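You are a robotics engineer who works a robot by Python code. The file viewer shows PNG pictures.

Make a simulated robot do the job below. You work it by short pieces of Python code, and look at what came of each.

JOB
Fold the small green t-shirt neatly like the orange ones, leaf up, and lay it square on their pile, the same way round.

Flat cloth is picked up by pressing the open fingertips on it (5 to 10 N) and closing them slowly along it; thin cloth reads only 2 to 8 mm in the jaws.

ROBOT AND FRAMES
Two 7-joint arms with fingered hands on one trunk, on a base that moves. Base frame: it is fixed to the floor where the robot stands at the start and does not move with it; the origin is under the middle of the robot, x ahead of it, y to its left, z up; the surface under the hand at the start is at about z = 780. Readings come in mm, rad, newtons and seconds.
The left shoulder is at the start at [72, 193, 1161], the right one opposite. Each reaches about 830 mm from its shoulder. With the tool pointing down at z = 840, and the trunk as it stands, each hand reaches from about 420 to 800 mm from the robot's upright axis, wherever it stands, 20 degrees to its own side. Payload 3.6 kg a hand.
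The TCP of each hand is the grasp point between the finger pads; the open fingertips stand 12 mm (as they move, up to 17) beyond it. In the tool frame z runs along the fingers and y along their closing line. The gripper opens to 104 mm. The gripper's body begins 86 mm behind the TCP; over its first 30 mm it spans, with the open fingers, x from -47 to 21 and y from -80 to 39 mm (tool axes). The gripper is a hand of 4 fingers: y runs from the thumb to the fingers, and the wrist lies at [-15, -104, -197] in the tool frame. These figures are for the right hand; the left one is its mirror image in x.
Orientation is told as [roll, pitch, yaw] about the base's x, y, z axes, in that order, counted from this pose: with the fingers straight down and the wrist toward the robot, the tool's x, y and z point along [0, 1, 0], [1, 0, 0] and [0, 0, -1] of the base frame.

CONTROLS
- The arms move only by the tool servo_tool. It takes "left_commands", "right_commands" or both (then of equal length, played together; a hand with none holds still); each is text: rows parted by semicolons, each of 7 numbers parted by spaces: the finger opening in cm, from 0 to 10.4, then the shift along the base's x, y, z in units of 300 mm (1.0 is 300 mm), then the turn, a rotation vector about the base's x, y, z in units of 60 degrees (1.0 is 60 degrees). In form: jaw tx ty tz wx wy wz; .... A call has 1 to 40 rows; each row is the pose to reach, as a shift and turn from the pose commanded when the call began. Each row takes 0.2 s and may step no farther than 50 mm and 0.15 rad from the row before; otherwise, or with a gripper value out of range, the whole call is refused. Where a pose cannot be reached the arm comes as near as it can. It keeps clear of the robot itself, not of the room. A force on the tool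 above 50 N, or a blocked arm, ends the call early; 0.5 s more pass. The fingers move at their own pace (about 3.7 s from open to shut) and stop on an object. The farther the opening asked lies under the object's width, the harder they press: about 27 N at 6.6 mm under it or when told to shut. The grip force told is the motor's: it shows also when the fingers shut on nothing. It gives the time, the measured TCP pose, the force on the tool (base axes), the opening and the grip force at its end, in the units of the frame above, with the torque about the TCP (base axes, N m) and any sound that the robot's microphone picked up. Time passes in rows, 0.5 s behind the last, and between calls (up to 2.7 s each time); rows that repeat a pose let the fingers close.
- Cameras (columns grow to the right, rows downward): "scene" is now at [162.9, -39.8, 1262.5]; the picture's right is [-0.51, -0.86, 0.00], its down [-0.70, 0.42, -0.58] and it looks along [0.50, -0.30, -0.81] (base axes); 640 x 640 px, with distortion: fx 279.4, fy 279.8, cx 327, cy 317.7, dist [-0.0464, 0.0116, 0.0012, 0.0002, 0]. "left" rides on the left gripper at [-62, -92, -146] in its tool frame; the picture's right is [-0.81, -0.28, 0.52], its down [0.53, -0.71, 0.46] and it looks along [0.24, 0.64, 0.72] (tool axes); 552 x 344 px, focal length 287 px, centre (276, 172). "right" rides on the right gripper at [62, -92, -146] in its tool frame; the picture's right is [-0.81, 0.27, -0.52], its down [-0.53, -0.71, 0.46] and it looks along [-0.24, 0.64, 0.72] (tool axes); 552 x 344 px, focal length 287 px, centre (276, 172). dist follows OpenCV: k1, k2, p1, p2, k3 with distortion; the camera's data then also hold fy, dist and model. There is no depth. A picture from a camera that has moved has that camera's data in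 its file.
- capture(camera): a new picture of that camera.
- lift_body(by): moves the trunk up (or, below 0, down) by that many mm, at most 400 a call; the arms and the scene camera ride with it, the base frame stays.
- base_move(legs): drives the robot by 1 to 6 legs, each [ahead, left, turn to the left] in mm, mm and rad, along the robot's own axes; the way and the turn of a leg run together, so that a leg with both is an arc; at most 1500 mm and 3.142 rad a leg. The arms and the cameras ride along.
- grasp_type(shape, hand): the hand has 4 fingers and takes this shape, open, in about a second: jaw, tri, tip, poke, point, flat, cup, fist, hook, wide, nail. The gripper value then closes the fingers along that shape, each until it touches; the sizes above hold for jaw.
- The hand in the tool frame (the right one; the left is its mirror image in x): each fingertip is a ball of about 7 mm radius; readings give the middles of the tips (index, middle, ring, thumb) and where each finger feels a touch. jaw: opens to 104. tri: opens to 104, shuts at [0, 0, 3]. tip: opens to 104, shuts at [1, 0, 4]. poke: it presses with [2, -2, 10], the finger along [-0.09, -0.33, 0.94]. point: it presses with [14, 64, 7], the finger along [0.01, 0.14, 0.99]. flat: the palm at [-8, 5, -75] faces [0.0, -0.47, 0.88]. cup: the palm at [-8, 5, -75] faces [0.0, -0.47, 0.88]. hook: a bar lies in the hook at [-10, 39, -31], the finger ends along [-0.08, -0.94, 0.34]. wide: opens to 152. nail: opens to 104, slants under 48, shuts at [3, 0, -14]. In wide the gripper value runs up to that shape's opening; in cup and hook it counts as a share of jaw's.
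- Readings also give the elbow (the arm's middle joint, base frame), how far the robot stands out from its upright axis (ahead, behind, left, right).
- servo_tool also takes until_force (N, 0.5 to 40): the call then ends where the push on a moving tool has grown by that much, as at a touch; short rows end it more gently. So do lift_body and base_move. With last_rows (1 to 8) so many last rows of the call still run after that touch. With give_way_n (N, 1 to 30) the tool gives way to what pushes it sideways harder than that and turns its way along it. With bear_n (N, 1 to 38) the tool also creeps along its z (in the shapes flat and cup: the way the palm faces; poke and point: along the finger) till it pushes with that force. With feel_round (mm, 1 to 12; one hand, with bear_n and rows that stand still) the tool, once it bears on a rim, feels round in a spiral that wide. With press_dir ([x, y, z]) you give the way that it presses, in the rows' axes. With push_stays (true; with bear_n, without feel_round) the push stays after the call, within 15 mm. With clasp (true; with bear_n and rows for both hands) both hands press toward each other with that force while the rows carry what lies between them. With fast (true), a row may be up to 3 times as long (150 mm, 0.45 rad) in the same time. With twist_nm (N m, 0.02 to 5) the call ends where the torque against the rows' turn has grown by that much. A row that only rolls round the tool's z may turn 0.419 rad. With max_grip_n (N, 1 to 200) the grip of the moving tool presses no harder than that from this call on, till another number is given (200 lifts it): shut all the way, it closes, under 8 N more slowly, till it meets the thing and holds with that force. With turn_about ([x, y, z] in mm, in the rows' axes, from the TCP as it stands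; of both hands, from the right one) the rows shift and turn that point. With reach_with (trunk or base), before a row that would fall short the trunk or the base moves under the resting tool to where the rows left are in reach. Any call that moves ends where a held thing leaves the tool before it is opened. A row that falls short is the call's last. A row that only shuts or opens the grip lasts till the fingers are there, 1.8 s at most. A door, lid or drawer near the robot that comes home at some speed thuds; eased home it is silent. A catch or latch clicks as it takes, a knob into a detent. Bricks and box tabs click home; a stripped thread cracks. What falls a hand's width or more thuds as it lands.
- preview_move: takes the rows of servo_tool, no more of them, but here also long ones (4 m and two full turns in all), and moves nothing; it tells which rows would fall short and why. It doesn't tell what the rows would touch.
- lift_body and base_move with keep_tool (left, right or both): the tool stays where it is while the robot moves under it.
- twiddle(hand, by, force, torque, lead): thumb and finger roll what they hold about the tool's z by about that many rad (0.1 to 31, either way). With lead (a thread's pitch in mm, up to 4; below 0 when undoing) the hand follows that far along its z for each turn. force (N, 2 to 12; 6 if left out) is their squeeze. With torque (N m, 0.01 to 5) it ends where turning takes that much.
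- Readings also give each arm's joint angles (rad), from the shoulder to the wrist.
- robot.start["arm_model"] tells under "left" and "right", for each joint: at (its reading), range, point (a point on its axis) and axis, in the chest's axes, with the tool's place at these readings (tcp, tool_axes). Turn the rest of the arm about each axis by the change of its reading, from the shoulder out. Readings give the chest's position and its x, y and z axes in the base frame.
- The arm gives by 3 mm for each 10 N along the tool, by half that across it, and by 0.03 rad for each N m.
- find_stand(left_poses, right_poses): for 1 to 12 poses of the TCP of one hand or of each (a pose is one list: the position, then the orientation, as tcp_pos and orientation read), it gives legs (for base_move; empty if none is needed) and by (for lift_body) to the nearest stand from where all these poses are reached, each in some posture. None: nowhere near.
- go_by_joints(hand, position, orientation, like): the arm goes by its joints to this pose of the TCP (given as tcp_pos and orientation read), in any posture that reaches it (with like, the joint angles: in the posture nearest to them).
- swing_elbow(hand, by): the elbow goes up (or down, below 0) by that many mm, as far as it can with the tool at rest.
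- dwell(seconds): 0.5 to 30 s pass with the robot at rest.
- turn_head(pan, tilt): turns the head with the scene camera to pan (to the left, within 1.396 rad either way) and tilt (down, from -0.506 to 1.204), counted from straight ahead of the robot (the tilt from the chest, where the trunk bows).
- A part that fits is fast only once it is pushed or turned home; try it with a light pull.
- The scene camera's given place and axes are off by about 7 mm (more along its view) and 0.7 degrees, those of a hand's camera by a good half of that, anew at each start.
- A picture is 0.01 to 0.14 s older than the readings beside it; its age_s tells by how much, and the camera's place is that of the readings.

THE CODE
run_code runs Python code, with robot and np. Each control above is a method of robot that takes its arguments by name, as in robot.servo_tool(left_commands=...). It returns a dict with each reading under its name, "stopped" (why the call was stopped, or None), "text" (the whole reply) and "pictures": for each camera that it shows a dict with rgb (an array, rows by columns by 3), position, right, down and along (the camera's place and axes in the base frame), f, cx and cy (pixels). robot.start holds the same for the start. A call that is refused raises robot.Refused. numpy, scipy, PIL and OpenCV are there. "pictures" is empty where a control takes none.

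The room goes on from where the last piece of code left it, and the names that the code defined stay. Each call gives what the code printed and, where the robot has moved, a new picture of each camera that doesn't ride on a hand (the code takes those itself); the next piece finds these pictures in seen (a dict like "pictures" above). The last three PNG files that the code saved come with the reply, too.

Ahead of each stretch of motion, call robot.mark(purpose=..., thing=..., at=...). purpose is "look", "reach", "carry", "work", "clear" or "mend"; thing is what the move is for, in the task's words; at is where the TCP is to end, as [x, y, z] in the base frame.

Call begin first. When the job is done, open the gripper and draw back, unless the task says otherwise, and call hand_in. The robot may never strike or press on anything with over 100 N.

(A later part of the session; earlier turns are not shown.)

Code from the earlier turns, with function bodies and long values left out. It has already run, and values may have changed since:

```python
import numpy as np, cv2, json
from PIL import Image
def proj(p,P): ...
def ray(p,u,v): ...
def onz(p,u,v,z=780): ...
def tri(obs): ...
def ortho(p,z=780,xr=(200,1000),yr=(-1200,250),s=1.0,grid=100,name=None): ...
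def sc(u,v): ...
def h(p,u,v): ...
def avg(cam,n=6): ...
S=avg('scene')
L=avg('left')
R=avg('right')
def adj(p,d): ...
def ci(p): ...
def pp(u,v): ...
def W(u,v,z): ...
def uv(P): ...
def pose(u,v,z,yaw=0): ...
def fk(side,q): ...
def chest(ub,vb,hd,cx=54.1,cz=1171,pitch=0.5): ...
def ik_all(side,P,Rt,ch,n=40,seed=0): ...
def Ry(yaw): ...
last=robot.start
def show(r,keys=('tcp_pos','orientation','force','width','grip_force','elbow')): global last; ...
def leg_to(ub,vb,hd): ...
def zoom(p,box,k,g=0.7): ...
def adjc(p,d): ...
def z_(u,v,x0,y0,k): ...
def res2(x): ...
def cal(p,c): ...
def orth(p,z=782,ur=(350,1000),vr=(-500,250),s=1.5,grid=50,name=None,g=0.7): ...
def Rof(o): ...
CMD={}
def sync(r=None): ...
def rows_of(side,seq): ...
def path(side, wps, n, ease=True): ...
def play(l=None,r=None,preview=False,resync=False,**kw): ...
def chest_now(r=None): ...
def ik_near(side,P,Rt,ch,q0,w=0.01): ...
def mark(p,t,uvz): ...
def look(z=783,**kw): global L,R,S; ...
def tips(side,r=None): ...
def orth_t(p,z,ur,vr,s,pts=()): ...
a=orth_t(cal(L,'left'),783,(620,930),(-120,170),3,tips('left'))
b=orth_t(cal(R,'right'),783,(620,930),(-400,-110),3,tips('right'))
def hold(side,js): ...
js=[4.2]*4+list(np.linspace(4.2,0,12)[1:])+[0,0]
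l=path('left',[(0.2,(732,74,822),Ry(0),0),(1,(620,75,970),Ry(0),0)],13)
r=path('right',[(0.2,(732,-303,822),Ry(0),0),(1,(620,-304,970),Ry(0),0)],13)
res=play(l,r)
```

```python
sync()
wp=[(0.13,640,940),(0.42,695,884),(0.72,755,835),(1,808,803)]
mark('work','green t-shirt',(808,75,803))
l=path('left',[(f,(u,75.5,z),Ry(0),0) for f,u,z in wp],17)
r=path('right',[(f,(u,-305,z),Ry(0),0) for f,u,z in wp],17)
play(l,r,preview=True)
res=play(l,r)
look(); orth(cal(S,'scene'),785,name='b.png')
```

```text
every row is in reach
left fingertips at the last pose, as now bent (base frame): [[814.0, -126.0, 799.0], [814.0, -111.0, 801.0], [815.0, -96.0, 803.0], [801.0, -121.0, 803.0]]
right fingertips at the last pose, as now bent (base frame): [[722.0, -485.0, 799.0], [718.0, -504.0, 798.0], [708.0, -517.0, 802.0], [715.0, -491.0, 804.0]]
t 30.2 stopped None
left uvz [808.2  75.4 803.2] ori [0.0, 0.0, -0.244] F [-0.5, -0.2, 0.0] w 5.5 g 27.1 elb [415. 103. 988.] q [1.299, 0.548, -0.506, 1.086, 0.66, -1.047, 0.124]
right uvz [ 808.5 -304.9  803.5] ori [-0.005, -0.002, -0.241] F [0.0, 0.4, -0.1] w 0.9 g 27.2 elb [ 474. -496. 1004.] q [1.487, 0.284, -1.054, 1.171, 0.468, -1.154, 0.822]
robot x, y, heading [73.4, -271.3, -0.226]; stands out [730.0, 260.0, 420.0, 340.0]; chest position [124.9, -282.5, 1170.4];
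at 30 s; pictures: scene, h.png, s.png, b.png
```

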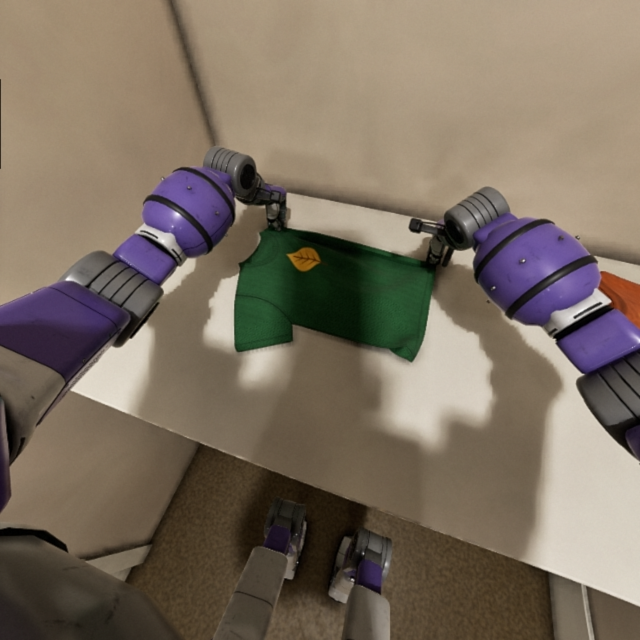

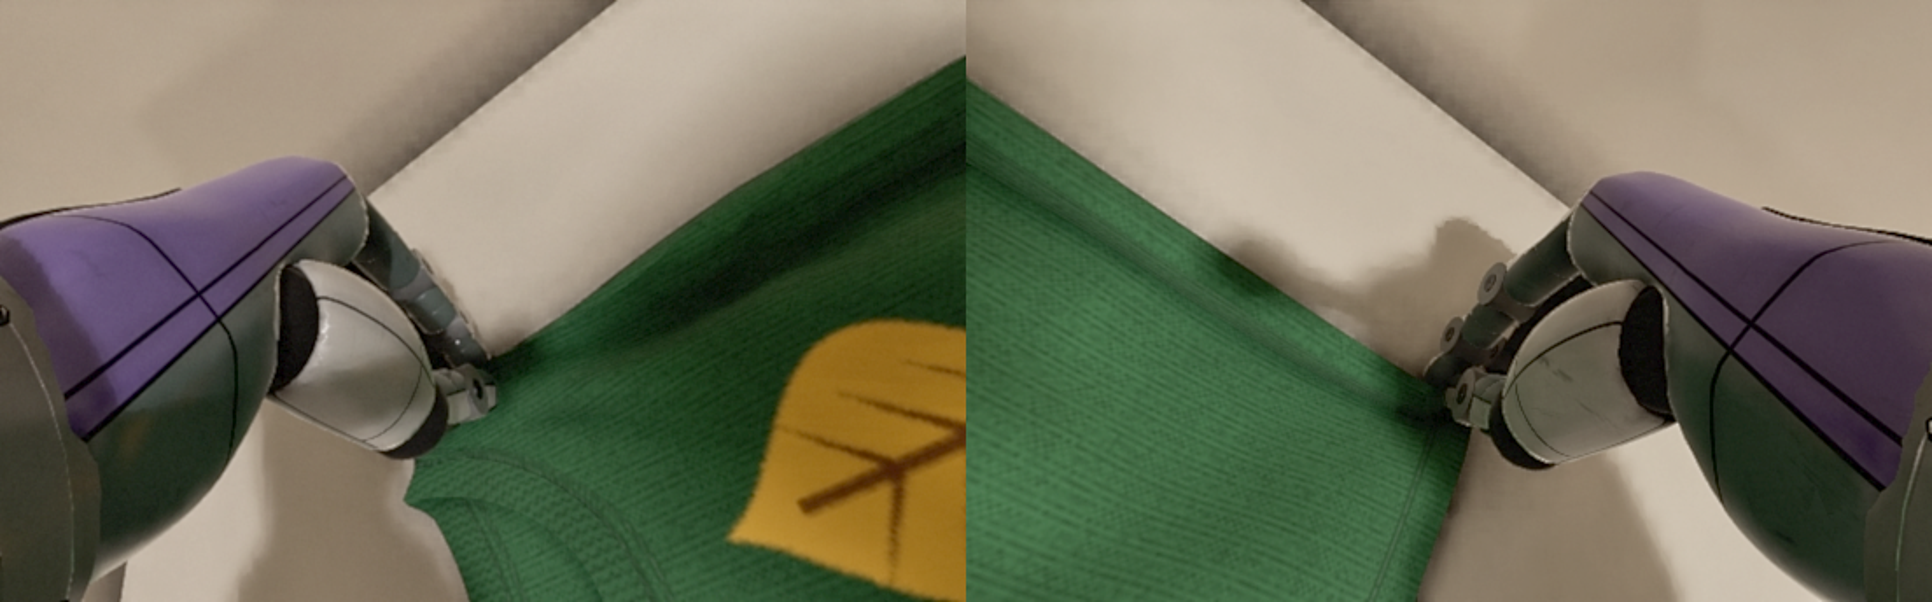

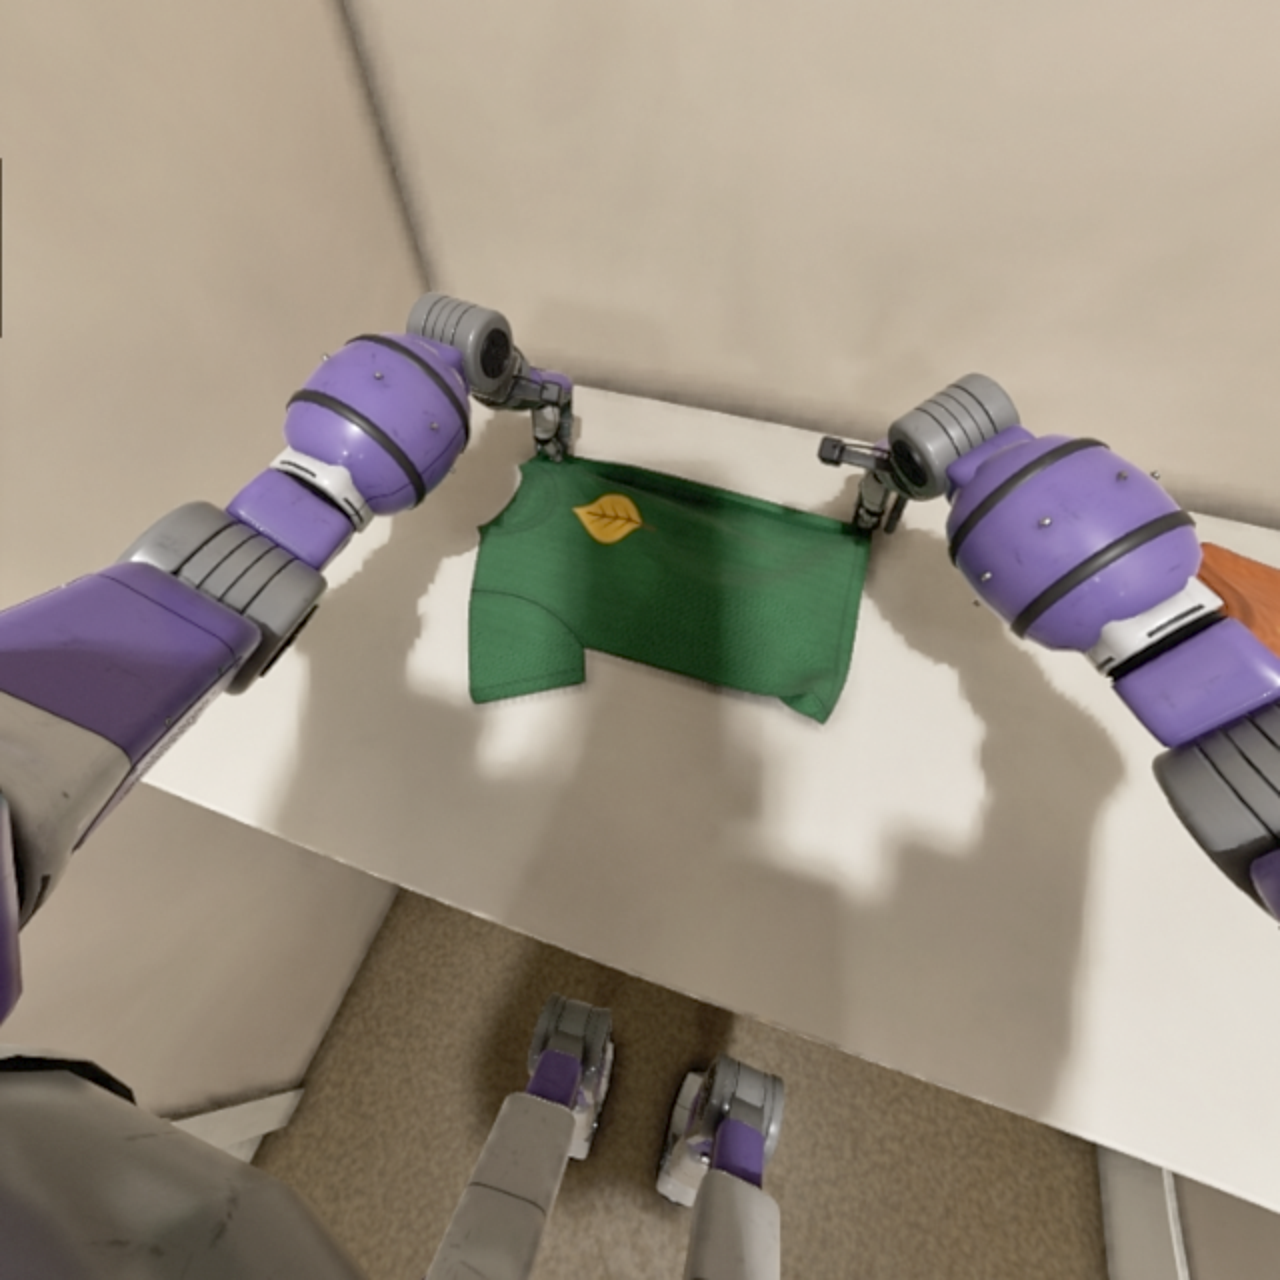

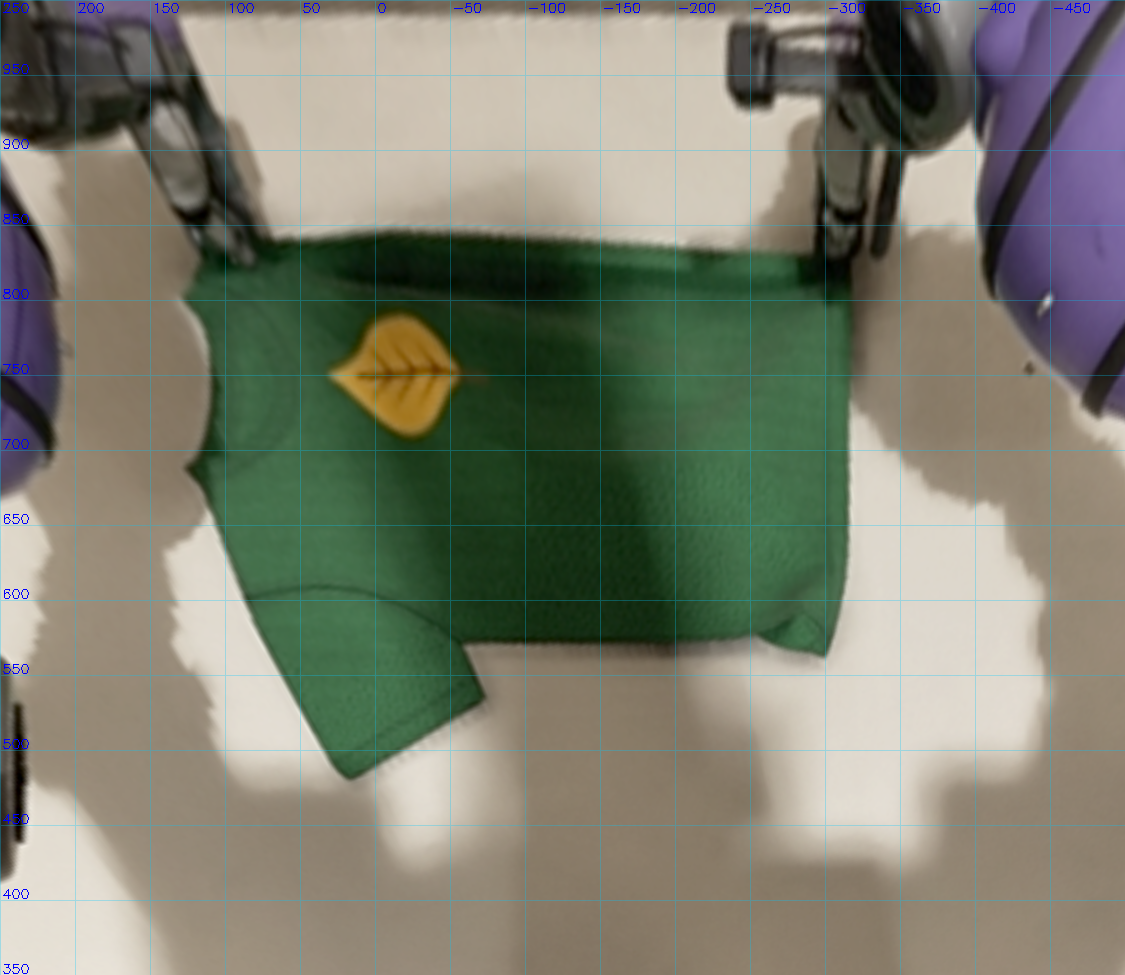

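```python
Sc,Lc,Rc_=cal(S,'scene'),cal(L,'left'),cal(R,'right')
def hl(u,v): return z_(u,v,0,0,1.75)
def hr(u,v): return z_(u-966,v,0,0,1.75)
for n,a,b in [('leaf tip',(572,511),(727,541)),('far neck',(519,468),(404,500))]:
    X,e=tri([(Sc,*z_(*a,0,0,2)),(Lc,*hl(*b))]); print(n,uv(X).round(),e)
ims=[np.hstack([orth(p,z,(660,880),(-160,160),2.5) for p in (Sc,Lc)]) for z in (790,805)]
Image.fromarray(np.vstack(ims)).save('a.png')
zoom(S,(220,210,450,380),7,0.55).save('b.png')
```

```text
leaf tip [736.  24. 796.] [0.3251574128675478, 0.32515741286747]
far neck [793. 122. 789.] [0.1924539643807112, 0.19245396438077997]
at 30 s; pictures: a.png, b.png
```

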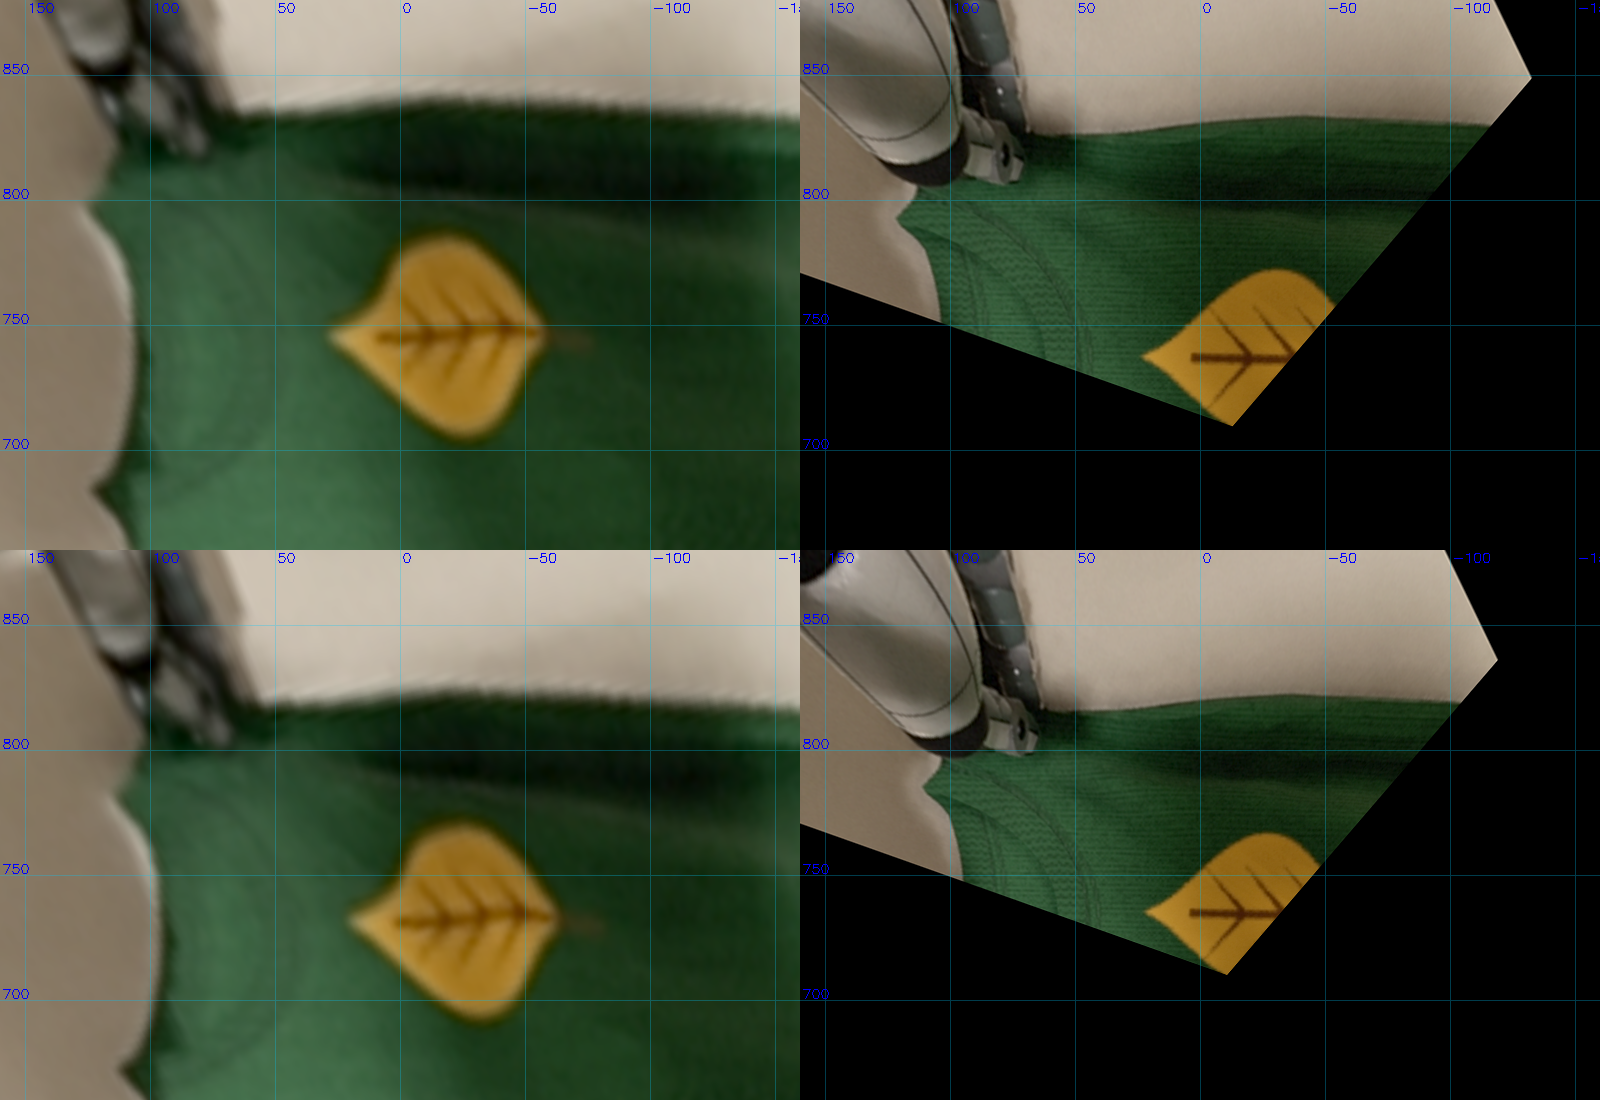

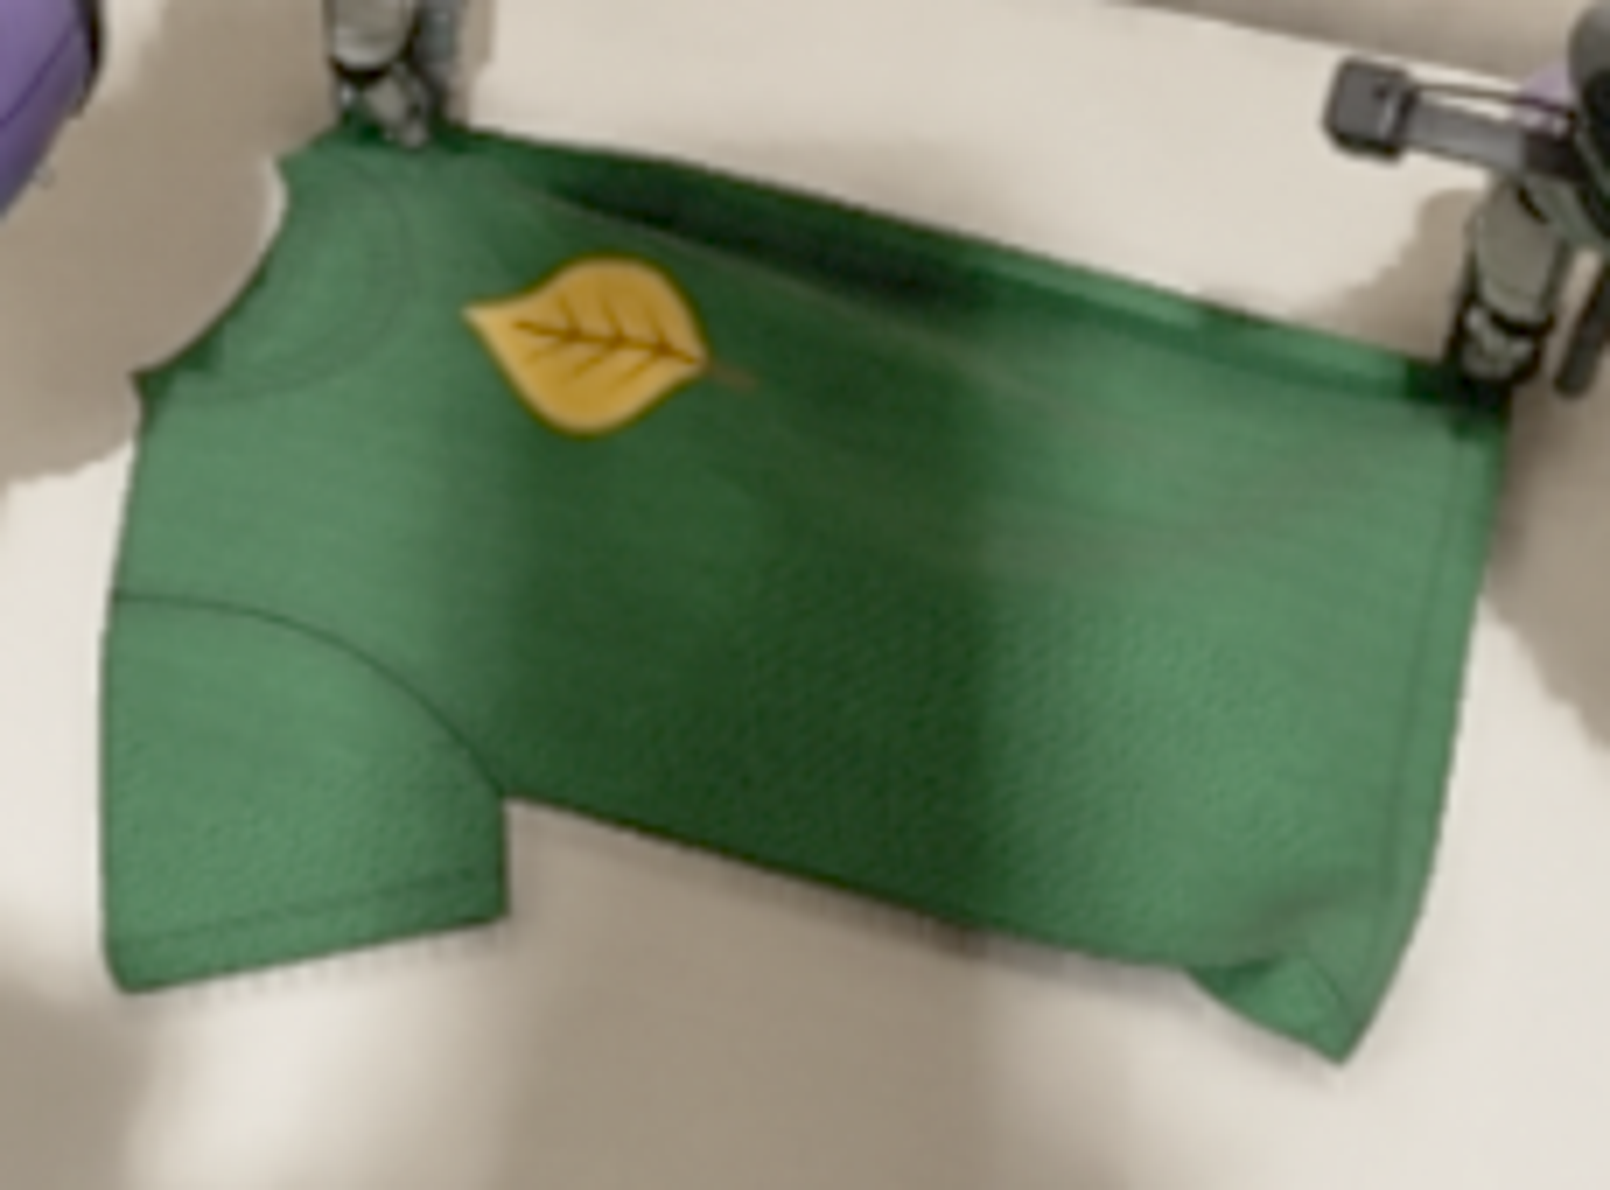

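```python
mark('clear','green t-shirt',(838,75,835))
def two(wp,n,vl,vr,ease=True):
    return (path('left',[(f,(u,vl,z),Ry(0),j) for f,u,z,j in wp],n,ease),path('right',[(f,(u,vr,z),Ry(0),j) for f,u,z,j in wp],n,ease))
l,r=two([(0.55,822,803,2.8),(0.8,836,813,3.8),(1,838,840,4.2)],10,75.5,-305,ease=False)
res=play(l,r)
mark('reach','green t-shirt',(643,75,830))
l,r=two([(0.35,790,868,4.2),(0.75,680,858,4.2),(1,643,830,4.2)],9,75,-298)
res=play(l,r)
look(); orth(cal(S,'scene'),785,name='b.png')
```

```text
t 33.0 stopped None
left uvz [838.8  75.5 840.4] ori [0.0, 0.0, -0.243] F [-0.4, -0.5, 0.3] w 40.3 g 0.0 elb [ 445.   86. 1017.] q [1.449, 0.489, -0.513, 0.927, 0.667, -1.075, 0.056]
right uvz [ 838.7 -304.9  840.4] ori [-0.005, -0.004, -0.241] F [0.0, 0.4, -0.2] w 42.3 g 0.2 elb [ 491. -477. 1029.] q [1.583, 0.223, -1.016, 1.031, 0.522, -1.155, 0.728]
robot x, y, heading [73.4, -271.3, -0.226]; stands out [770.0, 260.0, 400.0, 320.0]; chest position [124.9, -282.5, 1170.4]; 
t 35.3 stopped None
left uvz [643.4  75.2 830.3] ori [0.002, -0.002, -0.243] F [-0.2, -0.2, -0.1] w 40.6 g 0.2 elb [274. 197. 984.] q [0.75, 0.948, -0.307, 1.943, 0.702, -1.199, 0.497]
right uvz [ 643.4 -298.1  830.2] ori [-0.007, -0.004, -0.241] F [0.0, 0.1, 0.1] w 42.3 g 0.0 elb [ 422. -571.  973.] q [1.295, 0.541, -1.107, 1.991, 0.36, -1.573, 1.15]
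robot x, y, heading [73.4, -271.3, -0.226]; stands out [580.0, 260.0, 520.0, 400.0]; chest position [125.0, -282.4, 1170.5];
at 35 s; pictures: scene, h.png, s.png, b.png
```

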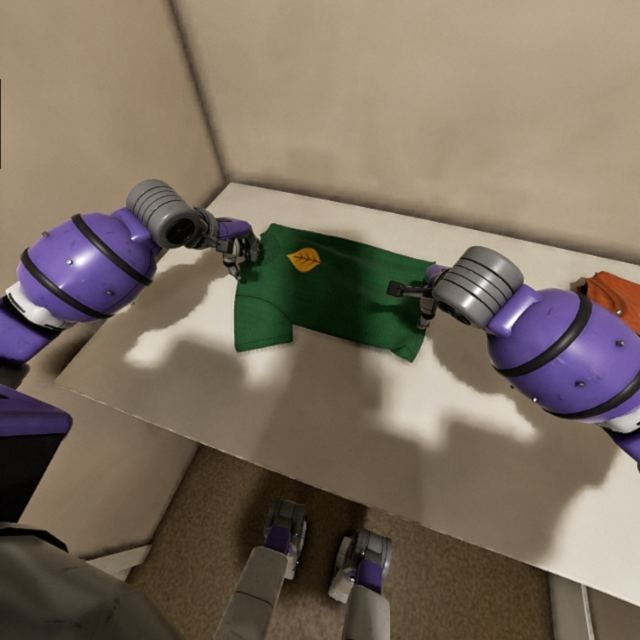

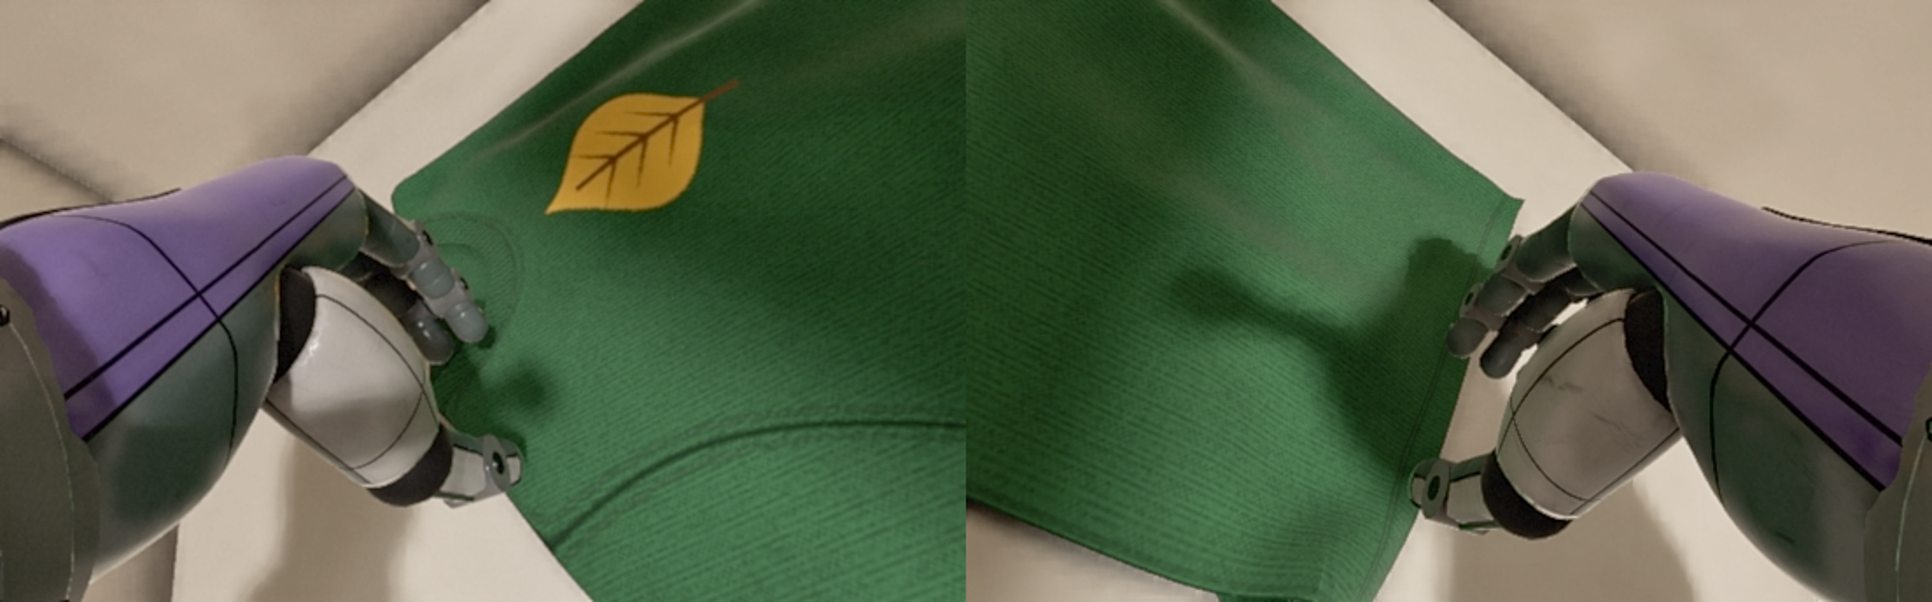

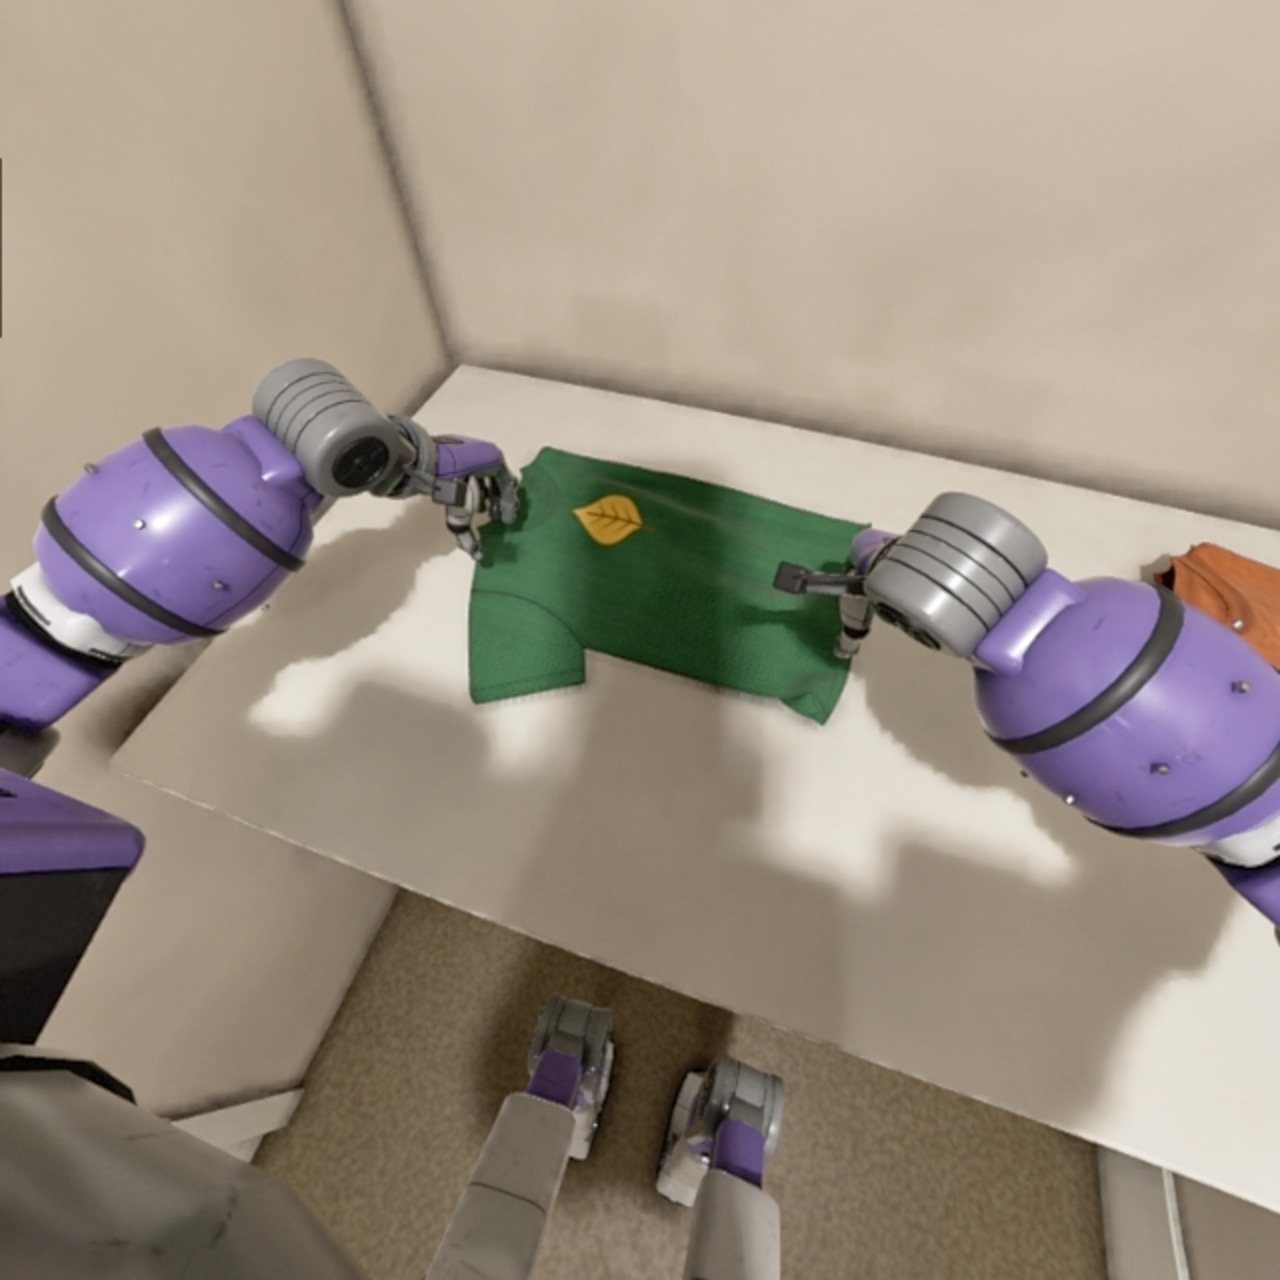

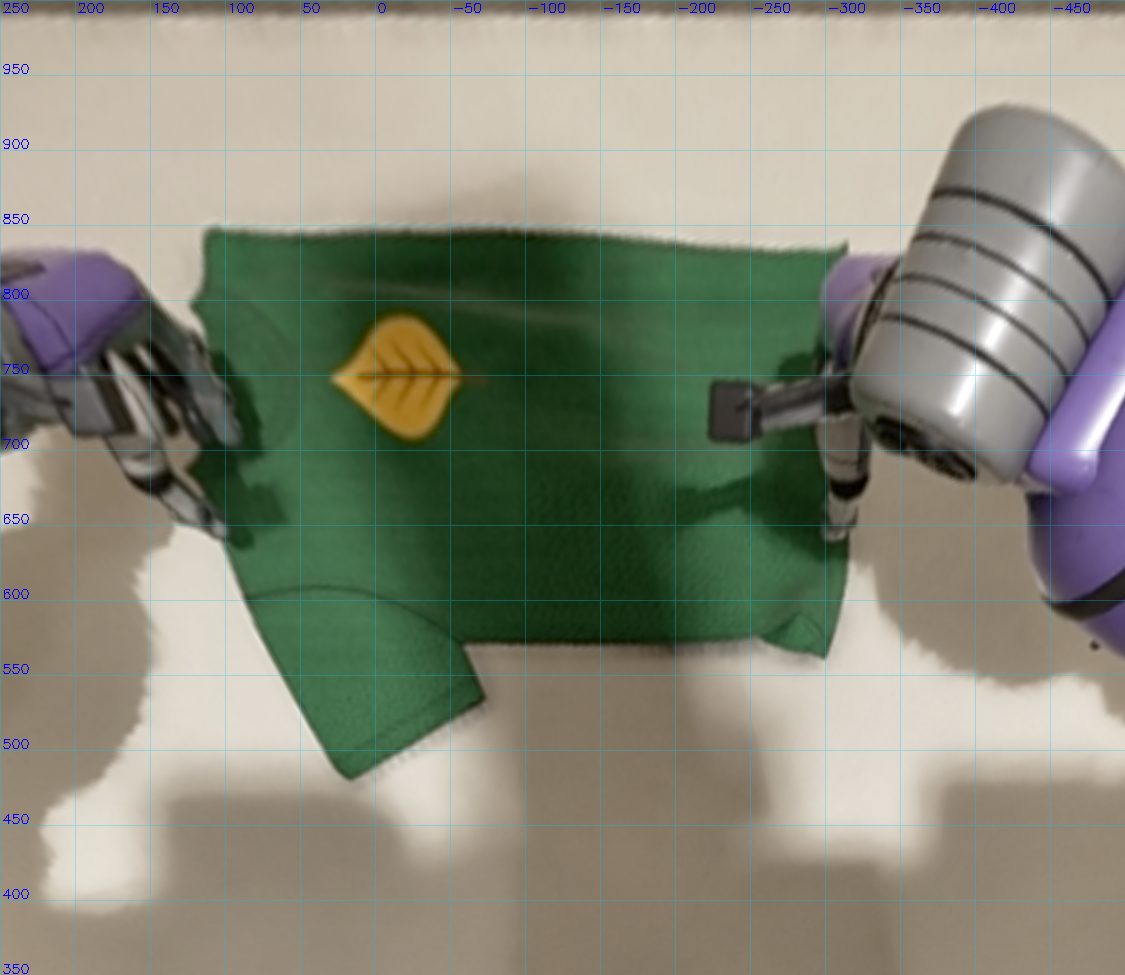

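```python
Sc,Lc,Rc_=cal(S,'scene'),cal(L,'left'),cal(R,'right')
for n,a,b in [('leaf tip',(572,513),(545,214)),('stem',(654,530),(738,83)),('far sh',(548,447),(396,188))]:
    X,e=tri([(Sc,*z_(*a,0,0,2)),(Lc,*hl(*b))]); print(n,uv(X).round(),e)
X,e=tri([(Sc,*z_(872,523,0,0,2)),(Rc_,*hr(1523,201))]); print('hem far',uv(X).round(),e)
a=orth_t(Lc,783,(540,880),(-140,150),3,tips('left')); b=orth_t(Rc_,783,(540,880),(-390,-100),3,tips('right'))
Image.fromarray(np.hstack([a,b])).save('a.png')
```

```text
leaf tip [733.  22. 797.] [0.754736122018069, 0.7547361220179937]
stem [732. -79. 800.] [0.9448242771081865, 0.9448242771081743]
far sh [828.  96. 801.] [0.2725480276046702, 0.27254802760461766]
hem far [ 821. -313.  801.] [1.1427759317807304, 1.1427759317805368]
at 35 s; pictures: a.png
```

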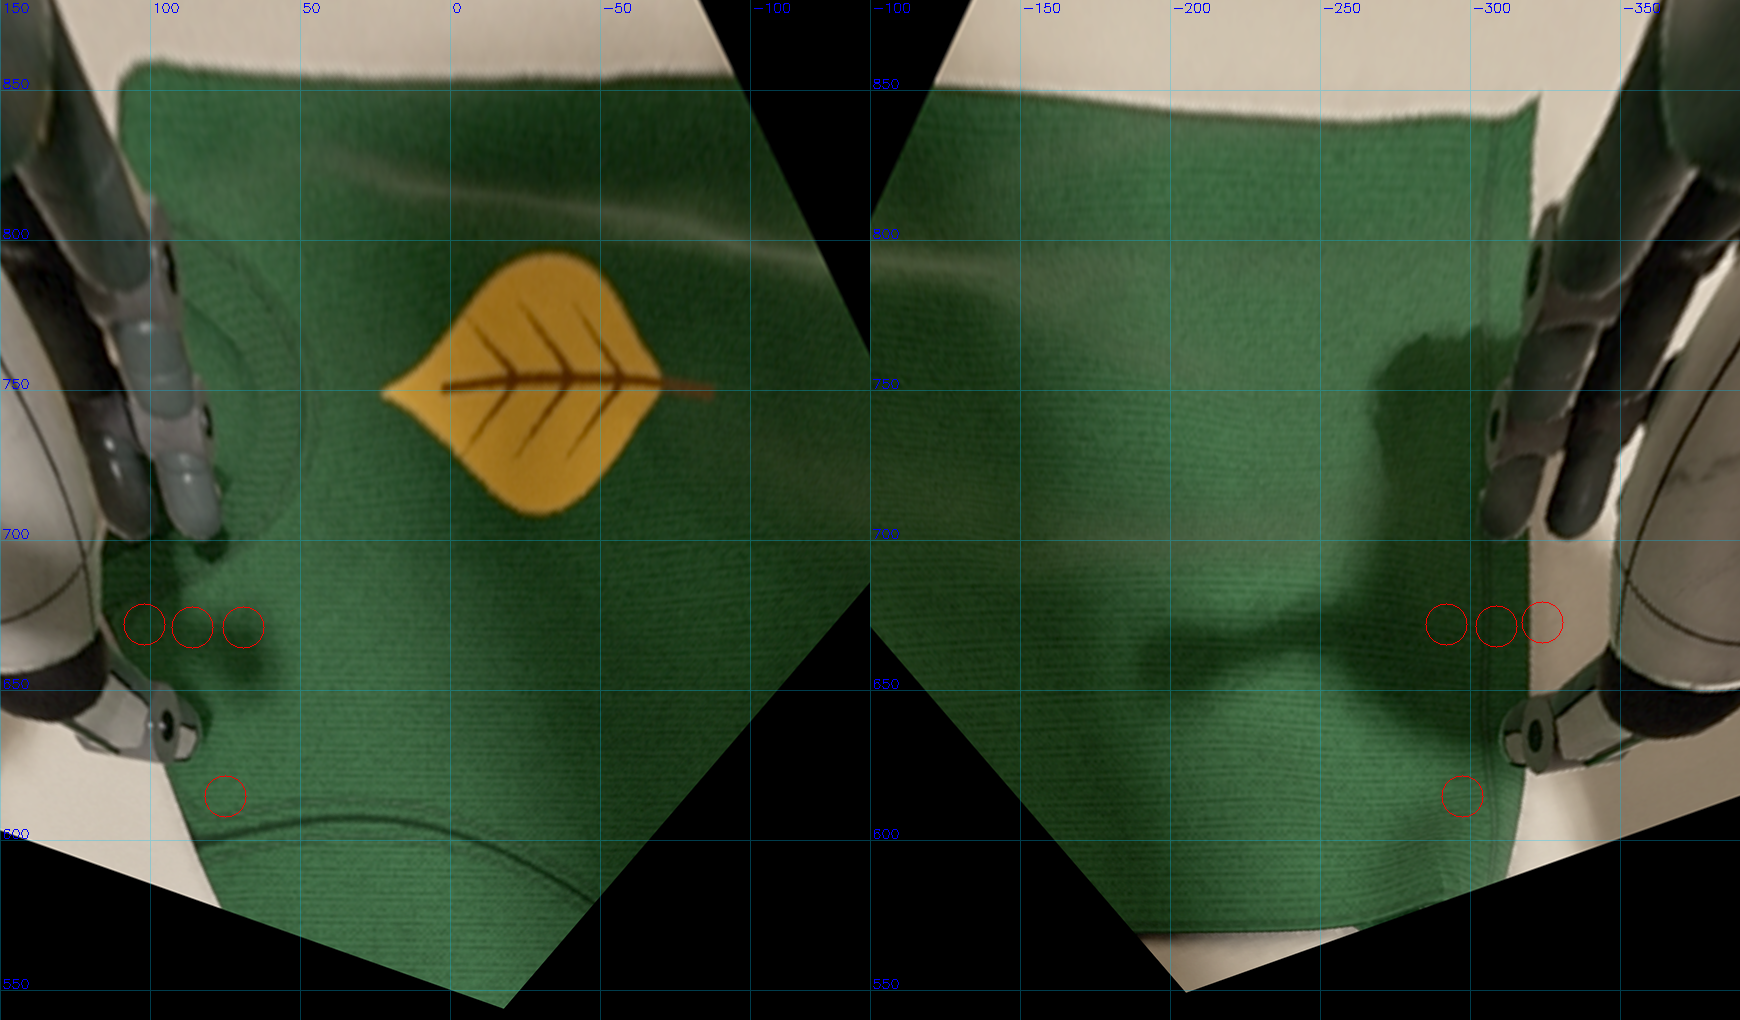

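```python
mark('reach','green t-shirt',(641,76,794))
l,r=two([(1,641,801,4.2)],3,76,-296)
play(l,r)
js=[4.2]*5+list(np.linspace(4.2,0,12)[1:])+[0,0]
def pinch(side,js,d):
    p,Rm=CMD[side]; return [(p+d*(1-j/js[0]),Rm,float(j)) for j in js]
d=W(16,0,0)
res=play(pinch('left',js,d),pinch('right',js,d),bear_n=7,resync=True)
print(res['left_fingertips'],res['right_fingertips'])
look(); orth(cal(S,'scene'),785,name='b.png')
```

```text
t 36.3 stopped None
left uvz [641.8  76.4 800.7] ori [0.002, 0.0, -0.243] F [-0.5, 0.0, 0.1] w 40.6 g 0.0 elb [268. 193. 975.] q [0.709, 0.922, -0.325, 1.895, 0.66, -1.129, 0.487]
right uvz [ 641.5 -296.1  800.8] ori [-0.007, -0.002, -0.243] F [0.2, 0.0, -0.1] w 42.3 g 0.1 elb [ 413. -569.  962.] q [1.246, 0.532, -1.131, 1.944, 0.302, -1.511, 1.161]
robot x, y, heading [73.4, -271.3, -0.226]; stands out [580.0, 260.0, 510.0, 400.0]; chest position [125.0, -282.4, 1170.5]; 
t 40.4 stopped None
left uvz [658.2  75.3 792.3] ori [-0.002, -0.007, -0.244] F [-0.9, -2.0, 7.2] w 7.2 g 27.6 elb [279. 182. 967.] q [0.759, 0.876, -0.354, 1.819, 0.648, -1.107, 0.449]
right uvz [ 656.9 -296.   791.5] ori [-0.004, -0.003, -0.241] F [-1.5, 0.2, 8.2] w 4.3 g 27.0 elb [ 414. -563.  961.] q [1.248, 0.511, -1.124, 1.868, 0.302, -1.456, 1.134]
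robot x, y, heading [73.4, -271.4, -0.226]; stands out [580.0, 260.0, 500.0, 390.0]; chest position [123.9, -282.7, 1170.6]; 
[[-6.6, 10.0, 2.7], [9.5, 9.6, 4.0], [27.2, 5.8, 0.4], [0.0, -1.2, -0.9]] [[6.3, 8.2, 3.5], [-11.4, 6.0, 2.3], [-26.8, 5.2, 0.9], [1.8, -5.3, 0.7]]
at 41 s; pictures: scene, h.png, s.png, b.png
```

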